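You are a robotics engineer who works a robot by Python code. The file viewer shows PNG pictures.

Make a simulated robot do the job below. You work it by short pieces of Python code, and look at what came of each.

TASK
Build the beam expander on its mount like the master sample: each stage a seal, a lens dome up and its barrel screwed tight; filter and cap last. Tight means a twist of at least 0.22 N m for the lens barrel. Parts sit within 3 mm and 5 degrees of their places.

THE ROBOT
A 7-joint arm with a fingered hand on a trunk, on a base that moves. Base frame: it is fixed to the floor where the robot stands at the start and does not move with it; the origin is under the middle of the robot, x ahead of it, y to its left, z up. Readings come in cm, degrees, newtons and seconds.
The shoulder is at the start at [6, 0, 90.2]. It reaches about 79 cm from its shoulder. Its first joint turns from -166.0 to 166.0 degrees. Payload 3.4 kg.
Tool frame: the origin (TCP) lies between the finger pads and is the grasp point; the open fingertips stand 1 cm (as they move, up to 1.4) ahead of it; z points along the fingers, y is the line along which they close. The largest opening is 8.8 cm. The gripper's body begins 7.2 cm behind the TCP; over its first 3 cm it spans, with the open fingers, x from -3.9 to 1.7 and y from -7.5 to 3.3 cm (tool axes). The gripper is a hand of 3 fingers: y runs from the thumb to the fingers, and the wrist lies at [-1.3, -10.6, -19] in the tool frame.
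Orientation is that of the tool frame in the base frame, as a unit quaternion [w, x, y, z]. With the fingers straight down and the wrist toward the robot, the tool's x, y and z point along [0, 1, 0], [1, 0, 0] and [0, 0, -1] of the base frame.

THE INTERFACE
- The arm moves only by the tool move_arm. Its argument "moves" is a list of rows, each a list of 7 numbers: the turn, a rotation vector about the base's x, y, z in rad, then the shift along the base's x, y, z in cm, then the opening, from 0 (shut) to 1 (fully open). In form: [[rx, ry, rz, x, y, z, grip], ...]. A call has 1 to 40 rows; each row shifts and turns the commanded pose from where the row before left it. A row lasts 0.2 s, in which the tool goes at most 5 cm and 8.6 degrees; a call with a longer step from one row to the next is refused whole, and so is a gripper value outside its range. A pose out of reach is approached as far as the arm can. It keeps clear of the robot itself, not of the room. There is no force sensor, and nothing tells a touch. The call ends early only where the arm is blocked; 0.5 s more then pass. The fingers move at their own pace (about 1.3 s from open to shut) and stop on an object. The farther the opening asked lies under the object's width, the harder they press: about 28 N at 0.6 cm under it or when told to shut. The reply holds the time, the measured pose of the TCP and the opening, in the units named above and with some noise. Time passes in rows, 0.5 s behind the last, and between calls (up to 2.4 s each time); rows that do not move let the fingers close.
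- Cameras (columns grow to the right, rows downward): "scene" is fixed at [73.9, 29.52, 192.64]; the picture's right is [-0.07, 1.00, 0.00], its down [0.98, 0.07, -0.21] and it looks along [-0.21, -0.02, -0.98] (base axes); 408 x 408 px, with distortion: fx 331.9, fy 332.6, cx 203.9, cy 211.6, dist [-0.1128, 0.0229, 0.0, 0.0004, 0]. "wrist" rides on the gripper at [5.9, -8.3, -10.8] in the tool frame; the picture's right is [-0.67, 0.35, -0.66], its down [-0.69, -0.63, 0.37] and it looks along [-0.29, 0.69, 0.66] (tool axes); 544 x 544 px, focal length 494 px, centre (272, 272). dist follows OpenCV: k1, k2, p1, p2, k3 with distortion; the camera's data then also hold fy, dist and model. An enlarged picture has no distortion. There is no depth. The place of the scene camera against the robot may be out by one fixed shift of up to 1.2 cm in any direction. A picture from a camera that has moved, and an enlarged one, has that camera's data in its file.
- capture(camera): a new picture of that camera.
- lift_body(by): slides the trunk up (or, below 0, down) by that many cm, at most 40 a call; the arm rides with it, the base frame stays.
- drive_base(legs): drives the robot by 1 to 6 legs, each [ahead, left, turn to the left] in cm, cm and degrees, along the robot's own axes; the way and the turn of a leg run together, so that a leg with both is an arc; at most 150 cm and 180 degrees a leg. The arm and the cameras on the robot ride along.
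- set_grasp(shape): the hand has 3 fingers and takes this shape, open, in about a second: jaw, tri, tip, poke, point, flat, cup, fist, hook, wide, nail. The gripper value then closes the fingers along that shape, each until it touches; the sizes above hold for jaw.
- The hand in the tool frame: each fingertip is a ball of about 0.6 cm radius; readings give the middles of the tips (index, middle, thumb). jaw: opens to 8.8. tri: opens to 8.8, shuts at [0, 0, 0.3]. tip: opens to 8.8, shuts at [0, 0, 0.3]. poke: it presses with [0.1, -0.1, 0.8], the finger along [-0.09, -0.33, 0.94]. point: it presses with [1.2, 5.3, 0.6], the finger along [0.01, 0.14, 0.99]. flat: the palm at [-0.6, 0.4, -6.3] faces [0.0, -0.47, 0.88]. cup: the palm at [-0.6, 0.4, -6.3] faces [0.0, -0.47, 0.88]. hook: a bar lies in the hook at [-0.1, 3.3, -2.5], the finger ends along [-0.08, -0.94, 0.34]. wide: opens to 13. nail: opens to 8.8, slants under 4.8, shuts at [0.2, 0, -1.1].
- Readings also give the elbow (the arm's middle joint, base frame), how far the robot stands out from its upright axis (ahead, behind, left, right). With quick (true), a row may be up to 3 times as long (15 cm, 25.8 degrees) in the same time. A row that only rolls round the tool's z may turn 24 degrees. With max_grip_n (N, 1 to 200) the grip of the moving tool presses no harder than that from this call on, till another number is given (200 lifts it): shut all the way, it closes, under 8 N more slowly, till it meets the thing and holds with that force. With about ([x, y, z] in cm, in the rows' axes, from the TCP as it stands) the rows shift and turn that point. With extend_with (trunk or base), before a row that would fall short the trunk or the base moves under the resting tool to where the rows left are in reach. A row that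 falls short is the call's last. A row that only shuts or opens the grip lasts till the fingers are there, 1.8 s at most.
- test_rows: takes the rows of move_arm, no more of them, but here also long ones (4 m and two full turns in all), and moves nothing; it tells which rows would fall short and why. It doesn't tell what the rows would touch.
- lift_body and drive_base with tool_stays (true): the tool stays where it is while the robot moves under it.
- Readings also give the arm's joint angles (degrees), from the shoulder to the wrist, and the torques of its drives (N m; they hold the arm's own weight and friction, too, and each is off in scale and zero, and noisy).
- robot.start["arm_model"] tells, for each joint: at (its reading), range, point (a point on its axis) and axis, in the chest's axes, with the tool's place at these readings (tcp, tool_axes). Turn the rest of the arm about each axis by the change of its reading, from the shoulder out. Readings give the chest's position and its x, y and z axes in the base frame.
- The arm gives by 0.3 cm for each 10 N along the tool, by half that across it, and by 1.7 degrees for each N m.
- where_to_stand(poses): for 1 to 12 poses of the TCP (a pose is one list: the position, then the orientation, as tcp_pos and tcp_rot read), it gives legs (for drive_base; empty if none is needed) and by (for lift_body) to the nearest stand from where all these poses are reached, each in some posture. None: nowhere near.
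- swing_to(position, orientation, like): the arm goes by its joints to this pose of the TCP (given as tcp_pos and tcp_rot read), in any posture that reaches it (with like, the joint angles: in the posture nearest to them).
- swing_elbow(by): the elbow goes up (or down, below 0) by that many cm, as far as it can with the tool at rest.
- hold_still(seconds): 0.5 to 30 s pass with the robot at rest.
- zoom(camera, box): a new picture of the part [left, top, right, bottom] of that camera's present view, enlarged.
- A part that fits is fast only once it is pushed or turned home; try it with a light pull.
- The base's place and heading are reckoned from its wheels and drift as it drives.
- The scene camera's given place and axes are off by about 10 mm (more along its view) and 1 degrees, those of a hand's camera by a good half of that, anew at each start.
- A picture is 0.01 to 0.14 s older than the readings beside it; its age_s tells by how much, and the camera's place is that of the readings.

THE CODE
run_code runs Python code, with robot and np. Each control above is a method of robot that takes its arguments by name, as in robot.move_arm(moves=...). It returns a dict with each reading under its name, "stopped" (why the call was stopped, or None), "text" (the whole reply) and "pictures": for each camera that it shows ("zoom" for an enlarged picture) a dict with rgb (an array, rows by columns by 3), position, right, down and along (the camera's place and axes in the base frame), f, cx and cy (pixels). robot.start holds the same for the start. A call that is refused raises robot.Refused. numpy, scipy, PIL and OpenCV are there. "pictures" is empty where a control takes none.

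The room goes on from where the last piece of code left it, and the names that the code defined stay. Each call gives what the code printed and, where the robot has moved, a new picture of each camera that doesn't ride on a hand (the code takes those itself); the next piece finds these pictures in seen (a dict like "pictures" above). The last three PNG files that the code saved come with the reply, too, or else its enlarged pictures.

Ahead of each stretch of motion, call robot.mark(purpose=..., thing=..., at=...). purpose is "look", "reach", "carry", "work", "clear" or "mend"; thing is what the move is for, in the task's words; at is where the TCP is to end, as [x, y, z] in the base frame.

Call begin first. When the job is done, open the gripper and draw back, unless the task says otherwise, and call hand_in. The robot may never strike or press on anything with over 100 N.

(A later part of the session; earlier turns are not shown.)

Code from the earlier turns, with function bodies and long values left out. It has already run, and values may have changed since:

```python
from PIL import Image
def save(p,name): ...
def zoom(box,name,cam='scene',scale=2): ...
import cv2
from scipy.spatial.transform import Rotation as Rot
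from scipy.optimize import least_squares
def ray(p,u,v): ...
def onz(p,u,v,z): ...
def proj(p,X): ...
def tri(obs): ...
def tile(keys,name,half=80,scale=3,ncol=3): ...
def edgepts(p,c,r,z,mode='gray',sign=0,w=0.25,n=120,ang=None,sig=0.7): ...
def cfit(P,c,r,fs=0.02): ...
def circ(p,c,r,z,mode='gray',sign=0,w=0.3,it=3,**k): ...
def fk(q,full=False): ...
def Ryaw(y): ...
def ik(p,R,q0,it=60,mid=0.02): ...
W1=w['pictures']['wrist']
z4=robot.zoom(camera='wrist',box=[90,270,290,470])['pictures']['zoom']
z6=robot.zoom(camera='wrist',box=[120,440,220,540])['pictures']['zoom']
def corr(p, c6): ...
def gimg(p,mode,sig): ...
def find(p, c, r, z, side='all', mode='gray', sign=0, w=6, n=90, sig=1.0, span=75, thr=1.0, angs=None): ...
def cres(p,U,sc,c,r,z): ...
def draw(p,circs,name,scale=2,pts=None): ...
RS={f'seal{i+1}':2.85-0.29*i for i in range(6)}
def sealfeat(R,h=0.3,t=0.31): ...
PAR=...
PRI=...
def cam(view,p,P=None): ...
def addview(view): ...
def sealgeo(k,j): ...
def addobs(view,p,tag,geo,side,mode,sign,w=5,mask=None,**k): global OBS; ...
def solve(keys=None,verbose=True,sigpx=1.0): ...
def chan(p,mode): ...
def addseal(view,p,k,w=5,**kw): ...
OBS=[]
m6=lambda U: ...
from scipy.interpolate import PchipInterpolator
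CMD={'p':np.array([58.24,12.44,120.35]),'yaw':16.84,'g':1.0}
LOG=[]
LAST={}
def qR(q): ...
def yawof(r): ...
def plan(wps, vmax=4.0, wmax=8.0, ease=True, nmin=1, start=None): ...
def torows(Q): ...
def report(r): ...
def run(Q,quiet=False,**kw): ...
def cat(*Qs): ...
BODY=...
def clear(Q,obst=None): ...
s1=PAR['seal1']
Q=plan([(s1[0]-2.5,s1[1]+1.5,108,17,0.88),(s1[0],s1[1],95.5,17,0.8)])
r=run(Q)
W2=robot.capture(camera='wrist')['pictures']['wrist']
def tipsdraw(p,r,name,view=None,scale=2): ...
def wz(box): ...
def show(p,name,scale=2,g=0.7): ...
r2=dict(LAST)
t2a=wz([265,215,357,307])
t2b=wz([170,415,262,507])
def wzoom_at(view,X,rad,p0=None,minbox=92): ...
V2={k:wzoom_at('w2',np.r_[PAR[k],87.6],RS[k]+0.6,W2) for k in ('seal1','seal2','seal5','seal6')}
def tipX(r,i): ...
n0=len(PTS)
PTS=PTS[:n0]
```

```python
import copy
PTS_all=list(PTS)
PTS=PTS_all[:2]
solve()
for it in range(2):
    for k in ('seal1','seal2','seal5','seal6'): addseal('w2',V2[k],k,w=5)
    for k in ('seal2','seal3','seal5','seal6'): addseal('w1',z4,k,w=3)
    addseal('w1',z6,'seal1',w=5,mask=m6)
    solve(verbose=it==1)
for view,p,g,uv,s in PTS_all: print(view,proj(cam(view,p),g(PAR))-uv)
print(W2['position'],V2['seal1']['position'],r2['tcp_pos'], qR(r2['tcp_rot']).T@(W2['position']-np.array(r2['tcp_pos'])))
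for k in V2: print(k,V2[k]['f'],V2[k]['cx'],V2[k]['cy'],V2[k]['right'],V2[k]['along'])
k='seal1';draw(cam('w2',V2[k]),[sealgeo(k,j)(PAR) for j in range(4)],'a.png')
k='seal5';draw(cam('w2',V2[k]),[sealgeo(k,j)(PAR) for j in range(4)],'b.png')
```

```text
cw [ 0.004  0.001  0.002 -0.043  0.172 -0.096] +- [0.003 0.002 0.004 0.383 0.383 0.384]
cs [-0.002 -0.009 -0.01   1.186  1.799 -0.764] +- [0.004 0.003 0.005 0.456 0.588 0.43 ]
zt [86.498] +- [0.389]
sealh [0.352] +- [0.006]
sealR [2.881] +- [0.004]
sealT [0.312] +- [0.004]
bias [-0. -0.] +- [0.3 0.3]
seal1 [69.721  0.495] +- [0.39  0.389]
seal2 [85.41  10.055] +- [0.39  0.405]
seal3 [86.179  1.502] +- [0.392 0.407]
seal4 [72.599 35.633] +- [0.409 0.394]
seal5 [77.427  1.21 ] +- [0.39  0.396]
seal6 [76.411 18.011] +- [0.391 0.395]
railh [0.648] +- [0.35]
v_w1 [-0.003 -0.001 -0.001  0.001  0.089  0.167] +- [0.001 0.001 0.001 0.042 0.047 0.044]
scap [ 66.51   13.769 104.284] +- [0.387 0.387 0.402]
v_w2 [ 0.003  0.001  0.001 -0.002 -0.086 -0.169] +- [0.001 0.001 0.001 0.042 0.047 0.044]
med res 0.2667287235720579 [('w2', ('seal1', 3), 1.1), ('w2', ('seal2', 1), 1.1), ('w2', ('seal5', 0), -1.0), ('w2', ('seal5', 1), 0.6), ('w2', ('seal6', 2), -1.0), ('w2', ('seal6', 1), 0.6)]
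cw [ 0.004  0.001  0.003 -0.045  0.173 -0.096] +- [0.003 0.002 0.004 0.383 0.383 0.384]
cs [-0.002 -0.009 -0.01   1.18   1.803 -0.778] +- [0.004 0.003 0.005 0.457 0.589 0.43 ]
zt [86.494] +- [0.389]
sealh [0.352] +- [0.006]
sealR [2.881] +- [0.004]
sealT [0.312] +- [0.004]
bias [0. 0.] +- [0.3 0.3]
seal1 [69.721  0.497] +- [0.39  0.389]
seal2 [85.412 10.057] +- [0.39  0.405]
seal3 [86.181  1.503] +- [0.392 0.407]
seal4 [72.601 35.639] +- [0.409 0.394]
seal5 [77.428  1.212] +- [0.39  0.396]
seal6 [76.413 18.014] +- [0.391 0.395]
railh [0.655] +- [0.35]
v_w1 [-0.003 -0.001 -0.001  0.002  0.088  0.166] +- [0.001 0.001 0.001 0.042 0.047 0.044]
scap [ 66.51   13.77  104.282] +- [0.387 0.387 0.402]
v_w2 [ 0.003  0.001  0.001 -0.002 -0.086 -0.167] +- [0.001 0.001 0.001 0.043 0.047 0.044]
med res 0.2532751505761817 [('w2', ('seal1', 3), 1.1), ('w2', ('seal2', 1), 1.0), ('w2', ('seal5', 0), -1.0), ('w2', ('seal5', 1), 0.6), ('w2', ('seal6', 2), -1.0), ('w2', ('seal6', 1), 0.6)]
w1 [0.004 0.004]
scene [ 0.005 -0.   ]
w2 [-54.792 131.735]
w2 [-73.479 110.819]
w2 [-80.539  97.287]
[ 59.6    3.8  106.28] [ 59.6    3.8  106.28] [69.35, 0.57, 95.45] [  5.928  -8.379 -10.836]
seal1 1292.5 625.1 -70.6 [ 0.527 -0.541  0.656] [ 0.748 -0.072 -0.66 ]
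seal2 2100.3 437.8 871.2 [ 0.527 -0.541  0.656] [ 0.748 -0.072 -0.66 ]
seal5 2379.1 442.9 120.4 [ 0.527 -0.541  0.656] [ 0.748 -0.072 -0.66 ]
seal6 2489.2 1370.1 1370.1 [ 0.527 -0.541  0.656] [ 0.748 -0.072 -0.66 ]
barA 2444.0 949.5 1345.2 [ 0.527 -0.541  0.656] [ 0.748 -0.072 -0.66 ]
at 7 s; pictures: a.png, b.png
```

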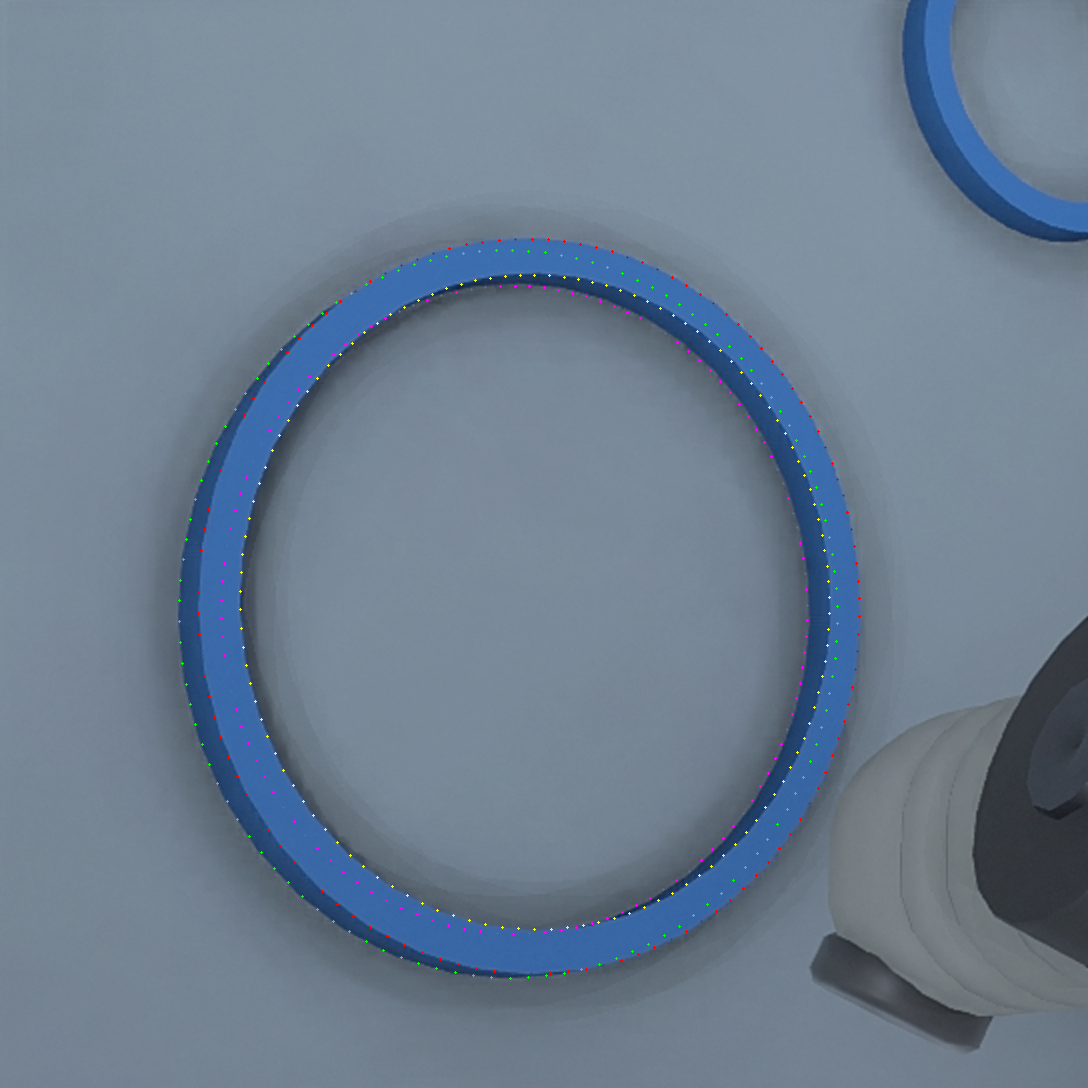

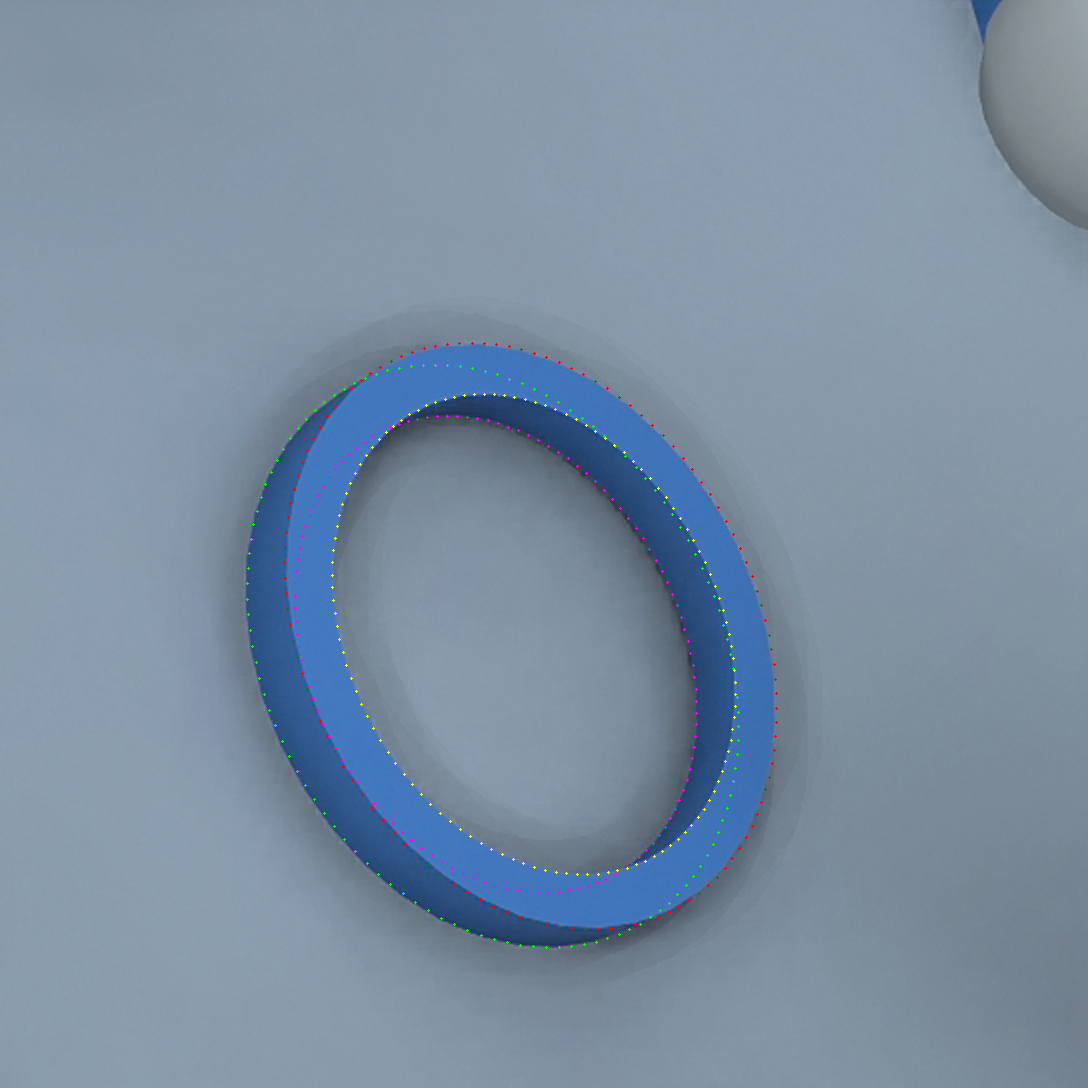

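```python
PAR['sealRs']=np.array([2.88-0.29*i for i in range(6)])
del PAR['sealR'];del PAR['bias']
def sealgeo(k,j):
    i=int(k[-1])-1
    def g(P):
        R=P['sealRs'][i];z=P['zt'][0]+(P['railh'][0] if k=='seal4' else 0)
        r,h=[(R,1),(R,0),(R-P['sealT'][0],1),(R-P['sealT'][0],0)][j]
        return P[k],r,z+h*P['sealh'][0]
    return g
for o in OBS: o['geo']=sealgeo(*o['tag'])
solve()
PTS=list(PTS_all);solve()
for view,p,g,uv,s in PTS_all: print(view,proj(cam(view,p),g(PAR))-uv)
```

```text
cw [ 0.     0.005  0.006 -0.112  0.235 -0.032] +- [0.003 0.002 0.004 0.384 0.383 0.384]
cs [-0.005 -0.007 -0.005  1.298  1.747 -2.015] +- [0.004 0.003 0.005 0.465 0.584 0.461]
zt [85.924] +- [0.396]
sealh [0.353] +- [0.006]
sealT [0.316] +- [0.004]
seal1 [69.988  0.2  ] +- [0.391 0.391]
seal2 [86.008  9.809] +- [0.398 0.407]
seal3 [86.736  1.11 ] +- [0.399 0.41 ]
seal4 [73.13  35.898] +- [0.416 0.397]
seal5 [77.833  0.872] +- [0.394 0.398]
seal6 [76.893 17.953] +- [0.397 0.395]
railh [0.816] +- [0.498]
v_w1 [-0.001 -0.     0.    -0.013  0.018  0.007] +- [0.001 0.001 0.001 0.042 0.048 0.049]
scap [ 66.745  13.697 103.963] +- [0.388 0.388 0.403]
v_w2 [ 0.001  0.001  0.     0.011 -0.014 -0.008] +- [0.001 0.001 0.001 0.043 0.048 0.049]
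sealRs [2.94  2.642 2.342 2.039 1.747 1.446] +- [0.009 0.008 0.008 0.014 0.005 0.004]
med res 0.21848542892709172 [('w2', ('seal2', 1), 0.9), ('w2', ('seal5', 1), 1.1), ('w2', ('seal6', 1), 1.7)]
cw [-0.001  0.006  0.007 -0.489  0.676  0.345] +- [0.003 0.002 0.003 0.067 0.092 0.188]
cs [-0.005 -0.007 -0.003  1.069  1.833 -1.424] +- [0.004 0.003 0.004 0.27  0.501 0.308]
zt [85.242] +- [0.143]
sealh [0.353] +- [0.006]
sealT [0.317] +- [0.004]
seal1 [69.893 -0.019] +- [0.142 0.056]
seal2 [85.939  9.571] +- [0.164 0.084]
seal3 [86.654  0.866] +- [0.159 0.089]
seal4 [73.092 35.7  ] +- [0.213 0.103]
seal5 [77.745  0.641] +- [0.148 0.063]
seal6 [76.831 17.735] +- [0.165 0.066]
railh [0.816] +- [0.498]
v_w1 [-0.001 -0.     0.    -0.014  0.012  0.007] +- [0.001 0.001 0.001 0.042 0.048 0.049]
scap [ 66.671  13.486 103.285] +- [0.161 0.065 0.167]
v_w2 [ 0.001  0.001  0.     0.006 -0.002 -0.001] +- [0.001 0.001 0.001 0.042 0.047 0.049]
sealRs [2.942 2.643 2.344 2.041 1.748 1.447] +- [0.009 0.008 0.008 0.014 0.005 0.004]
med res 0.2183974596655761 [('w2', ('seal2', 1), 1.0), ('w2', ('seal5', 1), 1.1), ('w2', ('seal6', 1), 1.7)]
w1 [-0.003 -0.003]
scene [-0.004  0.   ]
w2 [ 7.154 10.946]
w2 [-7.425 -4.346]
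w2 [-3.823 -7.859]
at 7 s; pictures: none, as the robot has not moved
```

```python
PRI['sealRs']=(2.95-0.3*np.arange(6),np.full(6,0.004))
solve(verbose=False);print(PAR['zt'],PAR['seal1'],PAR['cw'])
PAIRS=[(robot.start,robot.start['pictures']['wrist']),(dict(tcp_pos=[58.24,12.44,120.35],tcp_rot=[0.001,0.596,0.803,0.0]),W1),(r2,W2)]
def camR(p):
    Rm=np.array([p['right'],p['down'],p['along']],float).T;U,_,Vt=np.linalg.svd(Rm);return U@Vt
def mountest():
    Rs=Rot.from_matrix([qR(r['tcp_rot']).T@camR(p) for r,p in PAIRS]).mean().as_matrix()
    ts=np.array([(camR(p)@Rs.T).T@(p['position']-np.array(r['tcp_pos'])) for r,p in PAIRS])
    return Rs,ts.mean(0),ts.std(0)
def toolpose(p):
    Rs,t,_=mountest();R=camR(p)@Rs.T
    return p['position']-R@t,R
def snap(view=None):
    p=robot.capture(camera='wrist')['pictures']['wrist']
    if LAST.get('time')!=PAIRS[-1][0].get('time'): PAIRS.append(({k:v for k,v in LAST.items() if k!='pictures'},p))
    t,R=toolpose(p)
    print('tool by camera',t,'cmd err',t-CMD['p'],'yaw %.2f'%np.degrees(np.arctan2(R[1,1],R[0,1])),'tilt',np.degrees(R[:2,2]))
    if view: addview(view);VIEWS[view]=(p,PAIRS[-1][0])
    return p
VIEWS={'w2':(W2,r2)}
CMD['p']=np.array([69.36,0.6,95.45]);CMD['yaw']=16.85
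g=np.r_[PAR['seal1'],0]-Ryaw(17)@[-0.2,0,0]
r=run(plan([(g[0],g[1],91,16.85,0.79),(g[0],g[1],86.9,16.85,0.78)],vmax=3))
W3=snap('w3');print(mountest());tipsdraw(W3,r,'a.png')
```

```text
[85.197] [69.918 -0.028] [-0.001  0.006  0.008 -0.494  0.658  0.329]
t 8.0 stop None tcp [69.85, 0.12, 86.99] err [-0.01 -0.04  0.09] yaw 16.8 (16.9) tilt [0. 0.] w 6.95 tips [[0.53, 4.01, 0.3], [-0.91, 4.12, 0.33], [-0.04, -4.16, 0.34]]
   q [45.5, 38.4, -6.6, 89.9, 55.0, 39.4, -89.9] tau [0.56, -10.61, -0.23, -3.89, 0.32, 0.1, -0.05] chest [16.6, 19.29, 104.18]
tool by camera [69.878  0.097 87.035] cmd err [ 0.018 -0.066  0.135] yaw 16.77 tilt [0.075 0.061]
(array([[-0.67 , -0.685, -0.286],
       [ 0.348, -0.63 ,  0.694],
       [-0.656,  0.366,  0.661]]), array([  5.923,  -8.412, -10.894]), array([0.078, 0.034, 0.053]))
at 8 s; pictures: scene, a.png
```

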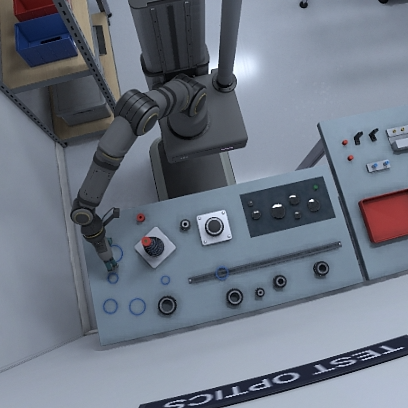

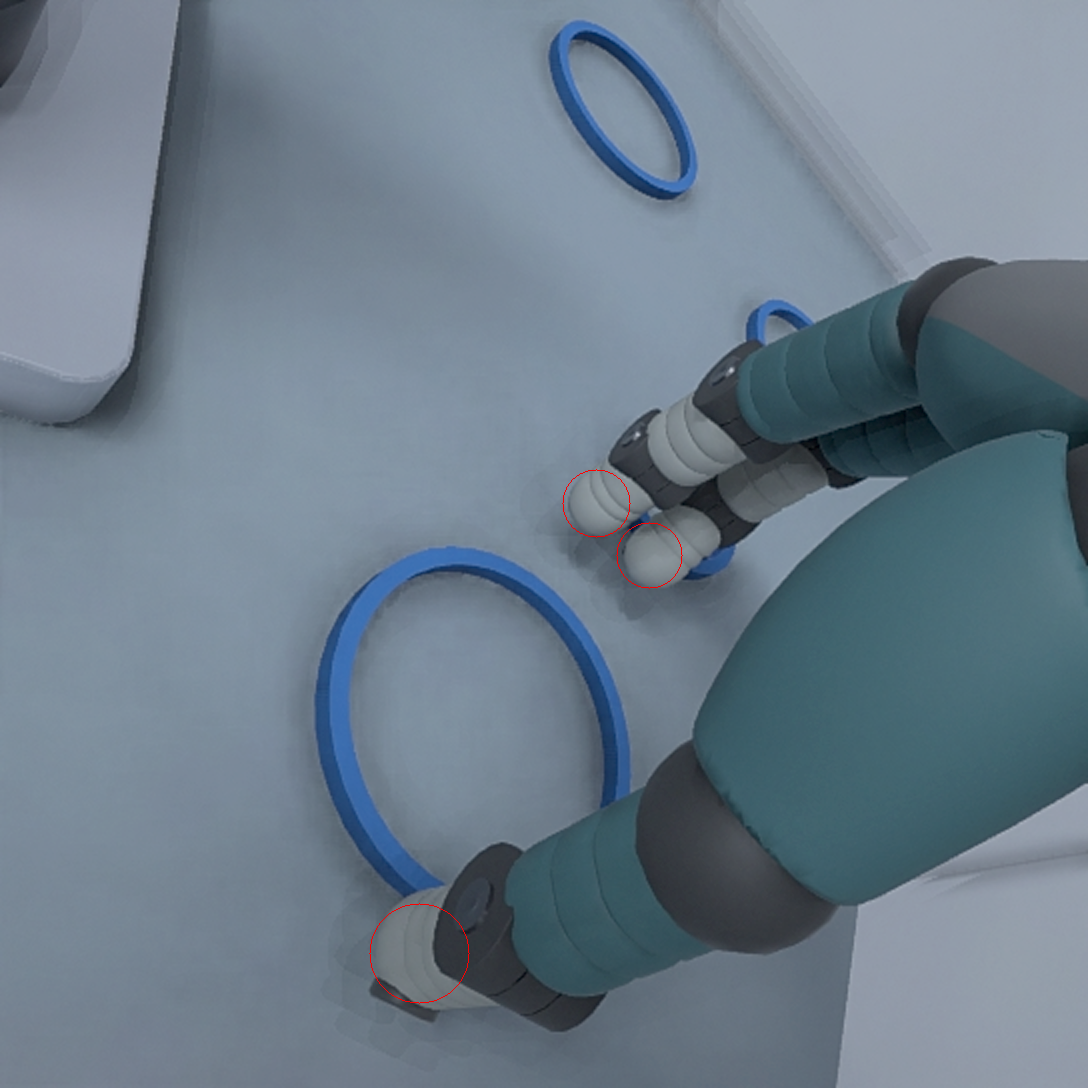

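```python
r3=dict(LAST)
V3={k:wzoom_at('w3',np.r_[PAR[k],85.4],RS[k]+0.4,W3) for k in ('seal1','seal2')}
t3a=wz([265,215,357,307]);t3b=wz([165,430,257,522])
for it in range(2):
    for k in V3: addseal('w3',V3[k],k,w=8 if it==0 else 4)
    solve(verbose=it==1)
show(t3a,'a.png',1);show(t3b,'b.png',1)
t,R=toolpose(W3);print('ring in tool',R.T@(np.r_[PAR['seal1'],PAR['zt']]-t))
```

```text
cw [-0.003  0.007  0.009 -0.495  0.594  0.353] +- [0.003 0.002 0.003 0.059 0.078 0.186]
cs [-0.005 -0.006 -0.001  1.118  1.862 -1.605] +- [0.004 0.003 0.004 0.256 0.491 0.209]
zt [85.192] +- [0.132]
sealh [0.364] +- [0.004]
sealT [0.315] +- [0.003]
seal1 [69.902 -0.028] +- [0.138 0.055]
seal2 [86.001  9.539] +- [0.143 0.081]
seal3 [86.696  0.816] +- [0.14  0.083]
seal4 [73.191 35.761] +- [0.197 0.068]
seal5 [77.77   0.613] +- [0.138 0.06 ]
seal6 [76.897 17.745] +- [0.152 0.06 ]
railh [0.662] +- [0.369]
v_w1 [-0.    -0.     0.    -0.017 -0.    -0.031] +- [0.001 0.001 0.001 0.041 0.046 0.04 ]
scap [ 66.701  13.517 103.288] +- [0.158 0.062 0.167]
v_w2 [ 0.     0.001  0.     0.003  0.038 -0.024] +- [0.001 0.001 0.001 0.033 0.035 0.032]
sealRs [2.949 2.648 2.349 2.049 1.751 1.45 ] +- [0.003 0.003 0.003 0.004 0.002 0.002]
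v_w3 [ 0.    -0.    -0.     0.007 -0.029  0.06 ] +- [0.001 0.001 0.001 0.035 0.036 0.035]
med res 0.25854810969773334 [('w2', ('seal2', 1), 0.6), ('w2', ('seal5', 1), 0.8), ('w2', ('seal5', 3), 0.8), ('w2', ('seal6', 1), 1.1), ('w2', ('seal6', 3), 0.6), ('w3', ('seal2', 1), 0.9)]
ring in tool [-0.129 -0.016  1.844]
at 8 s; pictures: a.png, b.png
```

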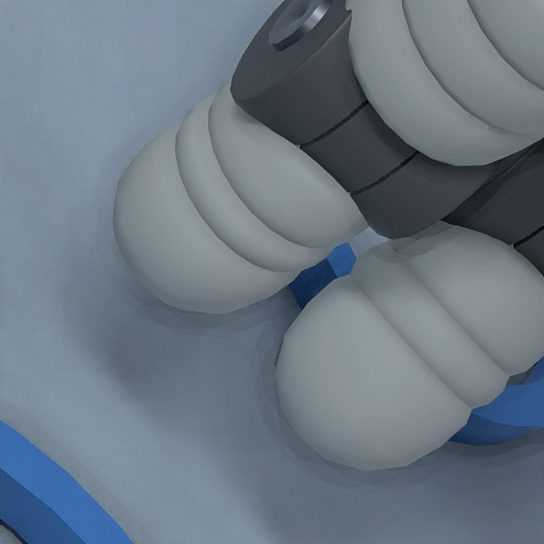

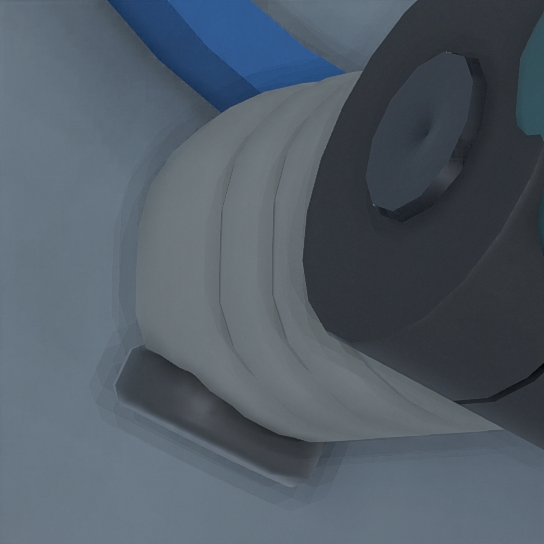

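```python
def rel(dx=0,dy=0,dz=0,dyaw=0,g=None): 
    return (CMD['p'][0]+dx,CMD['p'][1]+dy,CMD['p'][2]+dz,CMD['yaw']+dyaw,CMD['g'] if g is None else g)
r=run(plan([rel(-0.02,0.06,-0.92)],vmax=0.5))
W4=snap('w4');tipsdraw(W4,r,'a.png')
show(wz([265,215,357,307]),'b.png',1);show(wz([165,430,257,522]),'c.png',1)
```

```text
t 8.8 stop None tcp [69.99, 0.34, 86.17] err [0.15 0.12 0.19] yaw 16.8 (16.9) tilt [0. 0.] w 6.95 tips [[0.53, 4.01, 0.3], [-0.91, 4.12, 0.33], [-0.04, -4.16, 0.34]]
   q [45.8, 39.2, -5.9, 90.4, 55.9, 38.4, -91.2] tau [0.67, -10.62, -0.07, -3.87, 0.31, 0.09, -0.05] chest [16.6, 19.29, 104.18]
tool by camera [69.879  0.284 86.106] cmd err [0.039 0.061 0.126] yaw 16.82 tilt [-0.021  0.024]
at 9 s; pictures: scene, a.png, b.png, c.png
```

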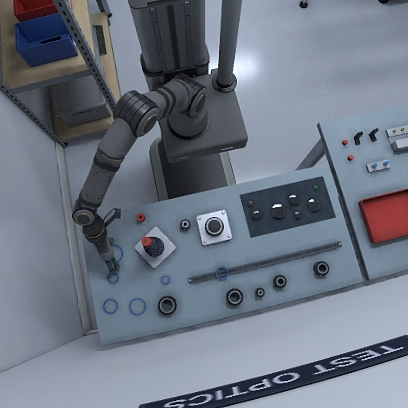

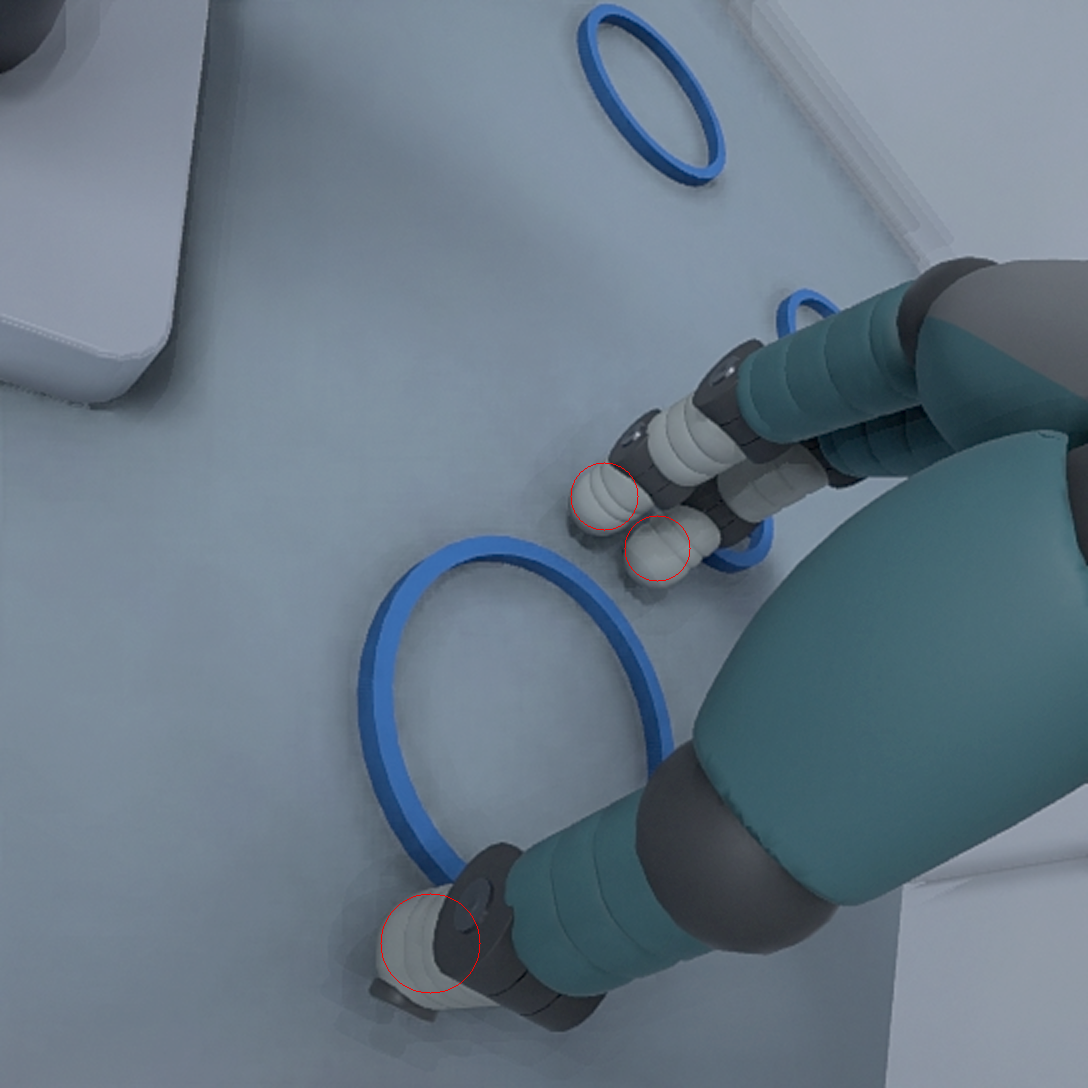

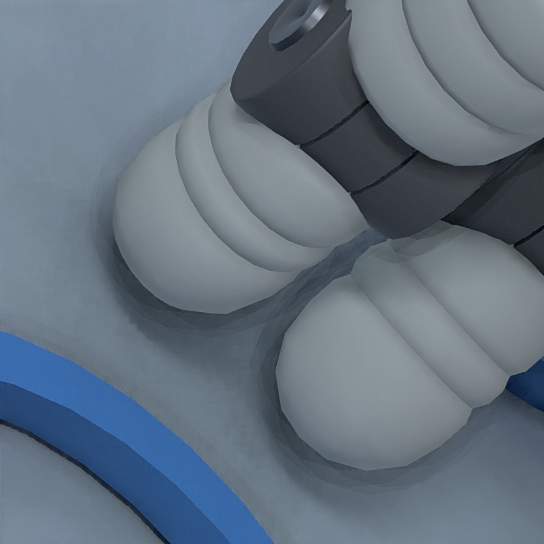

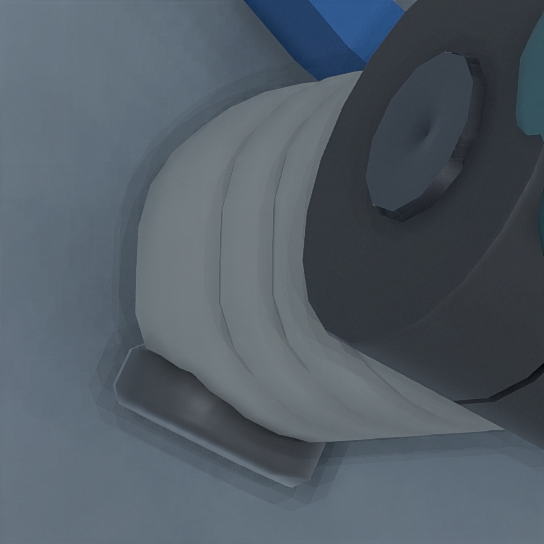

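```python
r=run(plan([rel(0,0,-0.15)],vmax=0.5))
W5=snap('w5')
show(wz([265,215,357,307]),'b.png',1);show(wz([165,430,257,522]),'c.png',1)
V5={k:wzoom_at('w5',np.r_[PAR[k],85.4],RS[k]+0.4,W5) for k in ('seal1','seal2')}
for it in range(2):
    for k in V5: addseal('w5',V5[k],k,w=8 if it==0 else 4)
    solve(['v_w5'],verbose=it==1)
```

```text
t 9.4 stop None tcp [69.97, 0.35, 85.99] err [0.13 0.13 0.16] yaw 16.8 (16.9) tilt [0.07 0.09] w 6.96 tips [[0.53, 4.01, 0.3], [-0.91, 4.12, 0.33], [-0.04, -4.16, 0.34]]
   q [45.9, 39.4, -5.7, 90.3, 56.1, 38.2, -91.5] tau [0.86, -10.24, -0.16, -3.79, 0.2, 0.07, -0.03] chest [16.6, 19.29, 104.18]
tool by camera [70.001  0.318 86.02 ] cmd err [0.161 0.094 0.19 ] yaw 16.83 tilt [0.115 0.106]
v_w5 [-0.    -0.    -0.    -0.044  0.034  0.011] +- [0.001 0.001 0.001 0.015 0.01  0.018]
med res 0.2704703935124249 [('w2', ('seal2', 1), 0.6), ('w2', ('seal5', 1), 0.8), ('w2', ('seal5', 3), 0.8), ('w2', ('seal6', 1), 1.1), ('w2', ('seal6', 3), 0.6), ('w3', ('seal2', 1), 0.9), ('w5', ('seal2', 1), 1.2)]
at 9 s; pictures: scene, b.png, c.png
```

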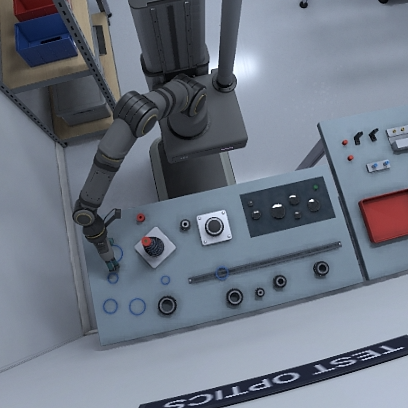

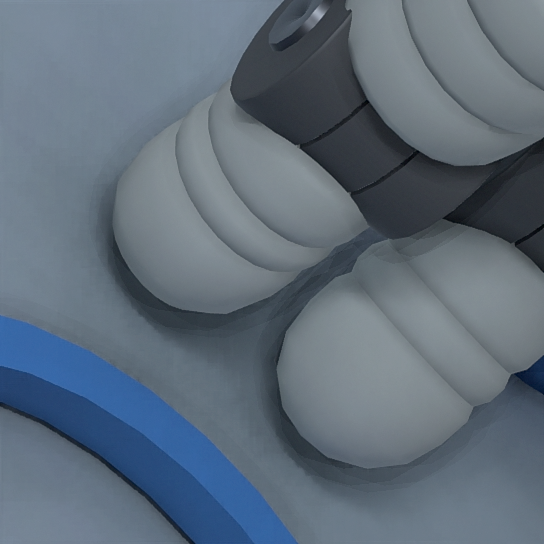

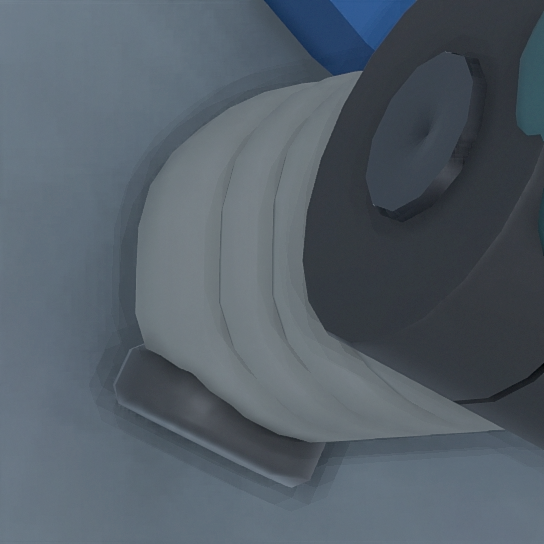

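```python
r=run(plan([rel(g=0)]),max_grip_n=6)
W6=snap('w6');tipsdraw(W6,r,'a.png')
show(wz([230,230,350,350]),'b.png',1);show(wz([175,400,295,520]),'c.png',1)
```

```text
t 10.3 stop None tcp [69.97, 0.35, 86.02] err [0.13 0.13 0.19] yaw 16.8 (16.9) tilt [0.16 0.02] w 5.54 tips [[0.5, 3.04, 0.28], [-0.95, 3.21, 0.34], [0.03, -3.41, 0.3]]
   q [46.0, 39.4, -5.6, 90.4, 56.2, 38.2, -91.6] tau [0.63, -9.87, -0.65, -3.4, 0.04, 0.08, -0.02] chest [16.59, 19.3, 104.18]
tool by camera [69.995  0.314 86.043] cmd err [0.155 0.091 0.213] yaw 16.83 tilt [0.203 0.094]
at 10 s; pictures: scene, a.png, b.png, c.png
```

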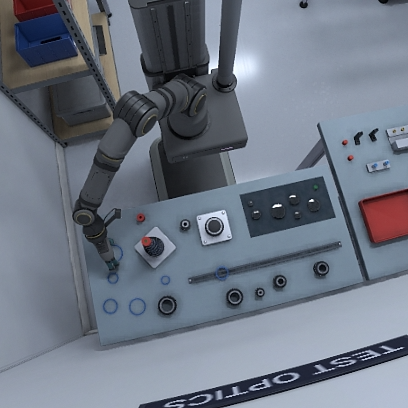

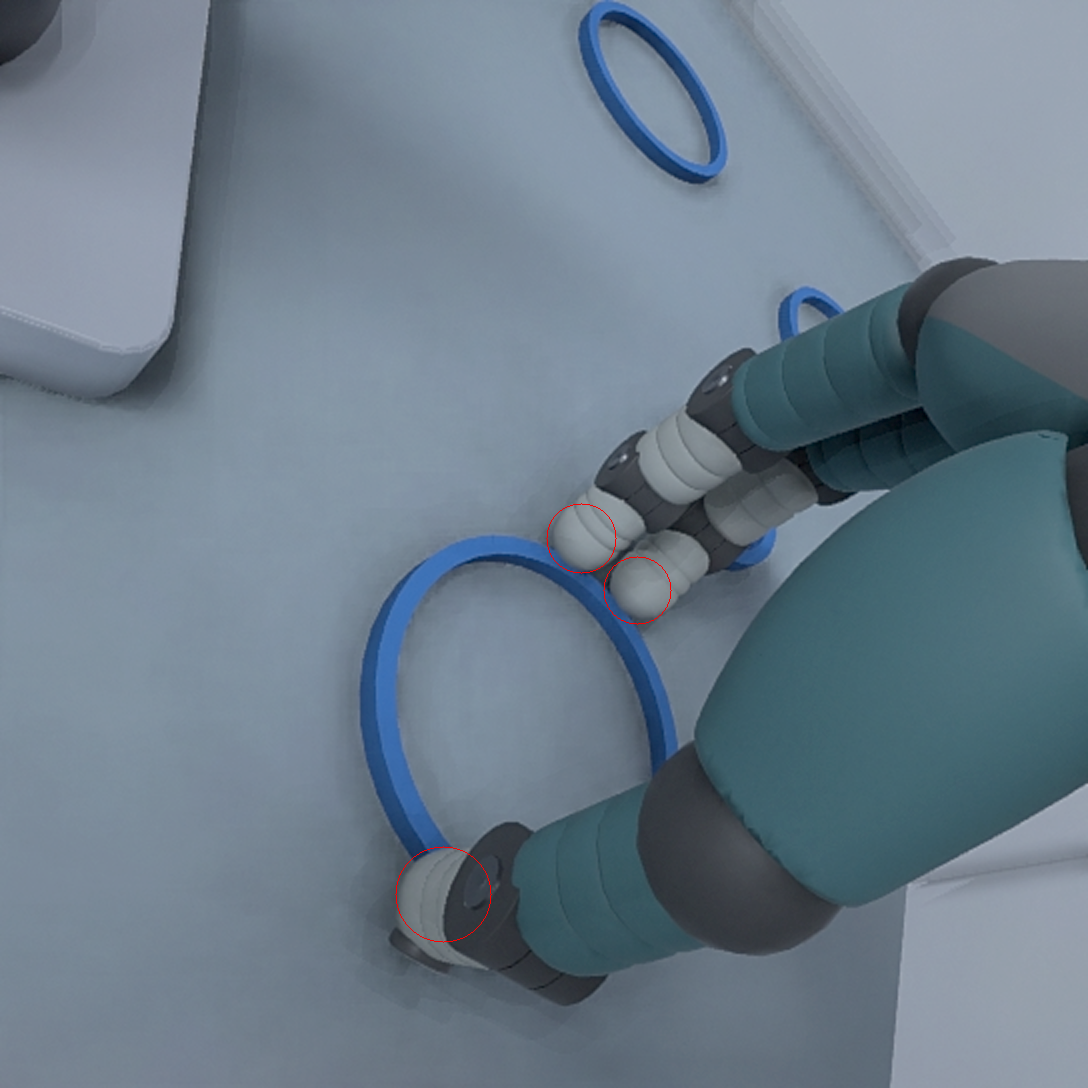

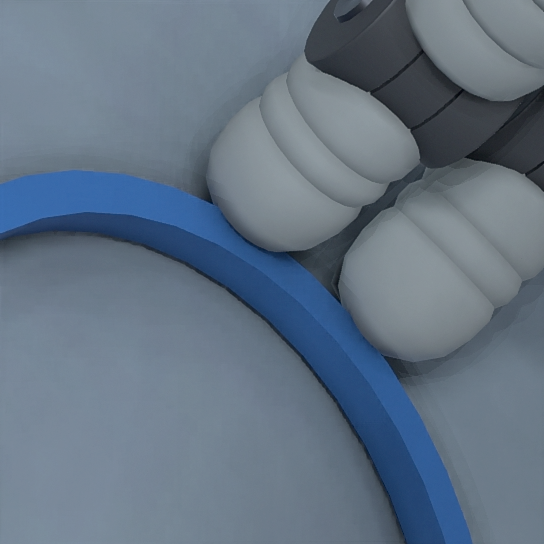

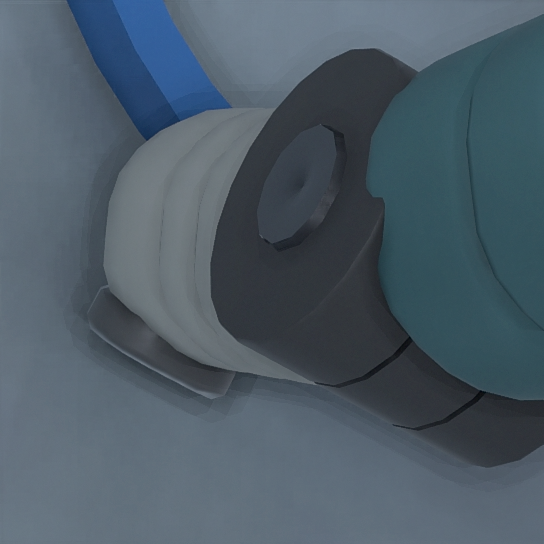

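```python
robot.mark(purpose='carry',thing='largest seal',at=[58.5,32,89])
r=run(plan([rel(dz=3.2)],vmax=0.9))
W7=snap();tipsdraw(W7,r,'a.png')
```

```text
t 11.9 stop None tcp [70.02, 0.31, 89.25] err [0.18 0.09 0.22] yaw 16.8 (16.9) tilt [0. 0.] w 1.75 tips [[0.49, 1.31, 0.27], [-0.94, 1.55, 0.36], [0.07, -1.55, 0.33]]
   q [44.4, 35.9, -7.6, 89.6, 52.8, 41.3, -86.6] tau [0.62, -10.81, -0.46, -4.47, 0.27, 0.13, 0.01] chest [16.6, 19.29, 104.18]
tool by camera [70.051  0.445 89.135] cmd err [0.211 0.221 0.105] yaw 16.79 tilt [0.056 0.077]
at 12 s; pictures: scene, a.png
```

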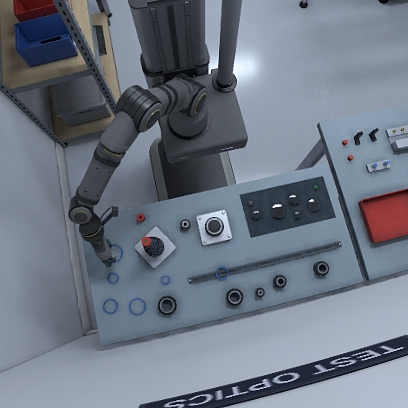

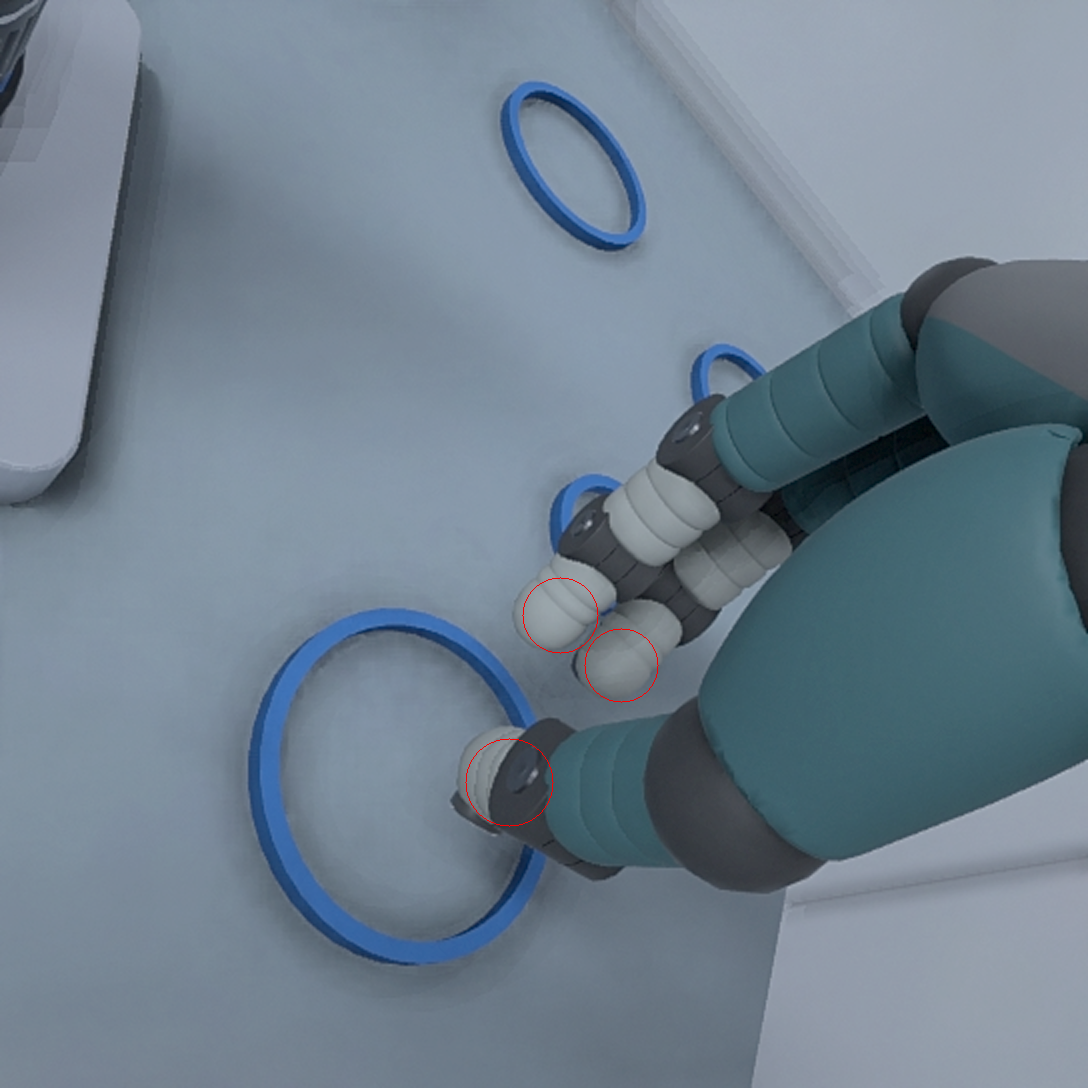

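```python
def fitseal(q,c,R,z,it=3,w=5,h=0.36,t=0.315,free_z=False,mask=None):
    c=np.array(c[:2],float)
    for i in range(it):
        F=[]
        for (rr,hh,s,m,sg) in [(R,h,'far','blue',-1),(R,0,'near','nblue',-1),(R-t,h,'near','blue',1),(R-t,0,'far','nblue',1)]:
            U,sc=find(q,c,rr,z+hh,s,m,sg,w if i==0 else 3,n=50,thr=4)
            if mask is not None and len(U): mm=mask(U);U,sc=U[mm],sc[mm]
            if len(U):F.append((U,sc,rr,hh))
        f=lambda x:np.concatenate([cres(q,U,sc,x[:2],rr,(x[2] if free_z else z)+hh) for U,sc,rr,hh in F]+[[(x[2]-z)*1e-3]])
        s=least_squares(f,np.r_[c,z],loss='cauchy',f_scale=0.5);c=s.x[:2]
        if free_z:z=s.x[2]
    return np.r_[c,z],np.median(np.abs(s.fun))
q=corr(W6,PAR['cw'])
X,e=fitseal(q,PAR['seal1'],2.95,85.2,free_z=True);print(X,e)
for h in (0.4,0.5,0.6,0.7,0.8,0.9):
    T=[onz(q,*u,X[2]+h) for u in [(292.9,268.6),(321.5,293.3),(223,452)]]
    print(h,[round(float(np.hypot(*(t[:2]-X[:2]))-2.95),2) for t in T], round(np.linalg.norm(T[0]-T[1]),2),round(np.linalg.norm((T[0]+T[1])/2-T[2]),2))
q=corr(W7,PAR['cw']);print(fitseal(q,PAR['seal1'],2.95,85.2,free_z=True))
show(wz([215,270,365,420]),'a.png')
zoom([85,235,153,303],'b.png')
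```

```text
[69.885 -0.059 85.238] 0.24877807174053726
0.4 [0.59, 0.75, 0.31] 1.45 6.81
0.5 [0.49, 0.63, 0.37] 1.43 6.74
0.6 [0.39, 0.5, 0.42] 1.42 6.68
0.7 [0.3, 0.38, 0.48] 1.4 6.61
0.8 [0.2, 0.25, 0.54] 1.39 6.55
0.9 [0.11, 0.13, 0.59] 1.38 6.48
(array([69.86 ,  0.01 , 85.167]), np.float64(0.24861133264547913))
at 12 s; pictures: a.png, b.png
```

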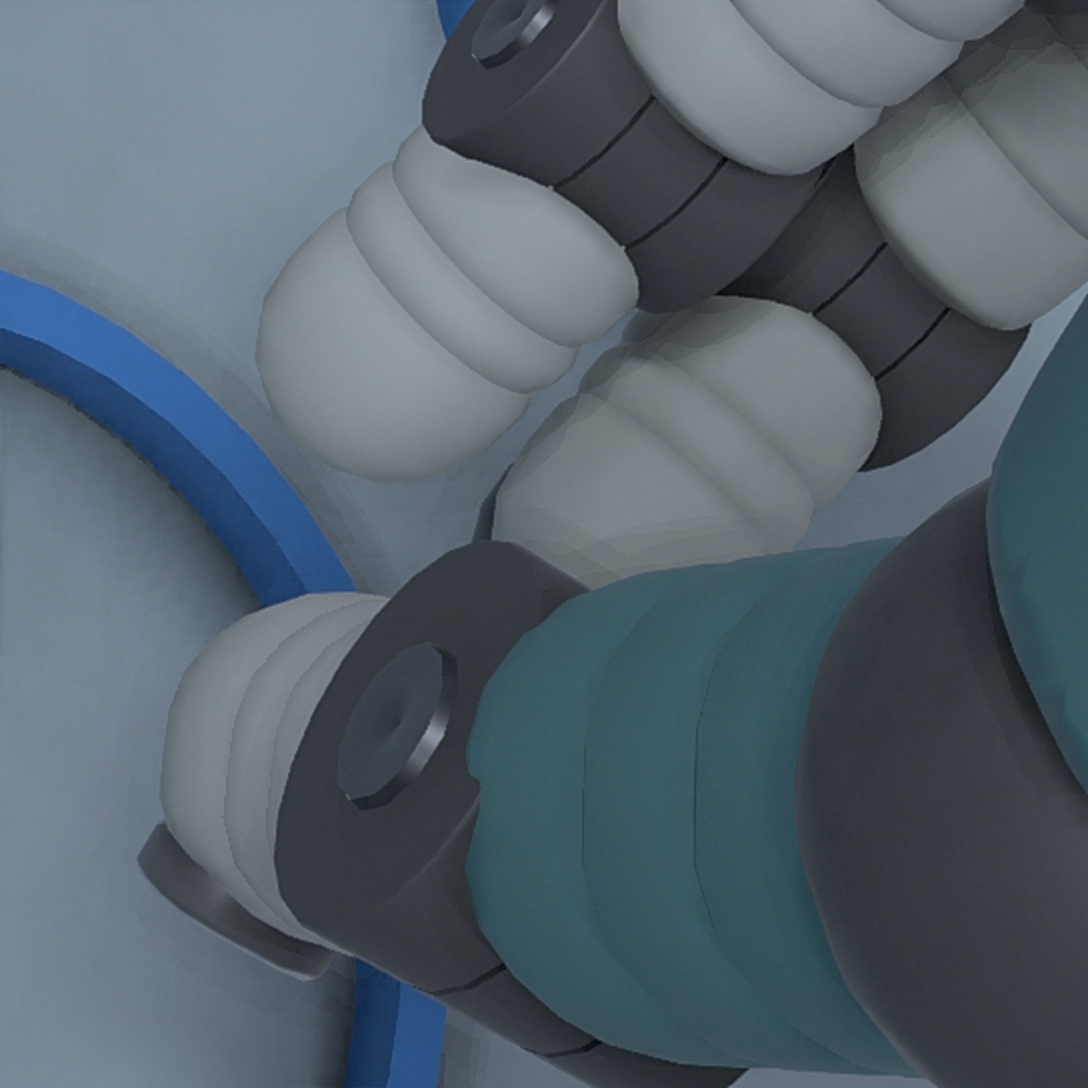

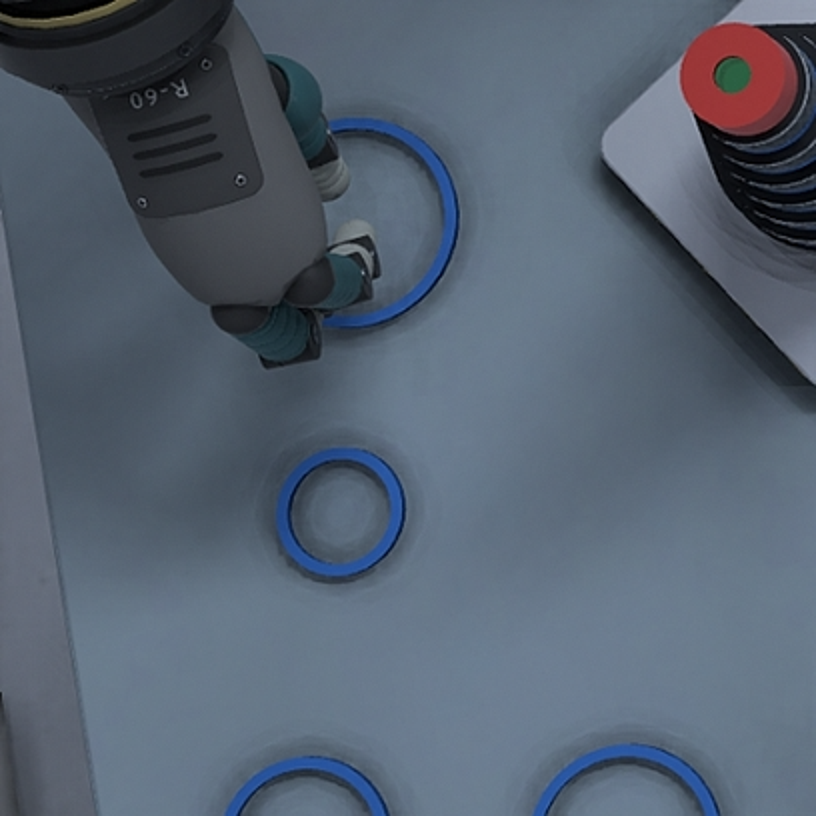

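```python
robot.mark(purpose='mend',thing='largest seal',at=[69.9,0.0,86.0])
r=robot.set_grasp(shape='nail');CMD['g']=1.0;LAST.clear();LAST.update(r);report(r)
r=run(plan([rel(0,-0.2,-1.7,g=0.72)],vmax=0.9))
W8=snap();tipsdraw(W8,r,'a.png')
show(wz([250,210,370,330]),'b.png',1);show(wz([175,400,295,520]),'c.png',1)
```

```text
t 13.2 stop None tcp [70.02, 0.3, 89.25] err [0.18 0.08 0.22] yaw 16.8 (16.9) tilt [0. 0.] w 7.9 tips [[0.08, 4.64, 0.28], [-0.77, -0.44, -3.68], [0.0, -4.86, 0.19]]
   q [44.5, 35.9, -7.6, 89.6, 52.8, 41.3, -86.6] tau [0.38, -10.57, -0.52, -4.33, 0.21, 0.12, 0.0] chest [16.6, 19.29, 104.18]
t 14.4 stop None tcp [70.04, 0.19, 87.44] err [0.2  0.17 0.11] yaw 16.8 (16.9) tilt [0. 0.] w 6.39 tips [[-0.01, 3.69, -0.13], [-0.85, -0.29, -3.95], [-0.1, -3.89, -0.1]]
   q [45.5, 37.8, -6.5, 89.8, 54.2, 39.8, -89.0] tau [0.31, -11.09, -0.47, -4.06, 0.22, 0.13, -0.01] chest [16.6, 19.29, 104.18]
tool by camera [70.004  0.174 87.456] cmd err [0.164 0.151 0.126] yaw 16.79 tilt [0.04  0.007]
at 14 s; pictures: scene, a.png, b.png, c.png
```

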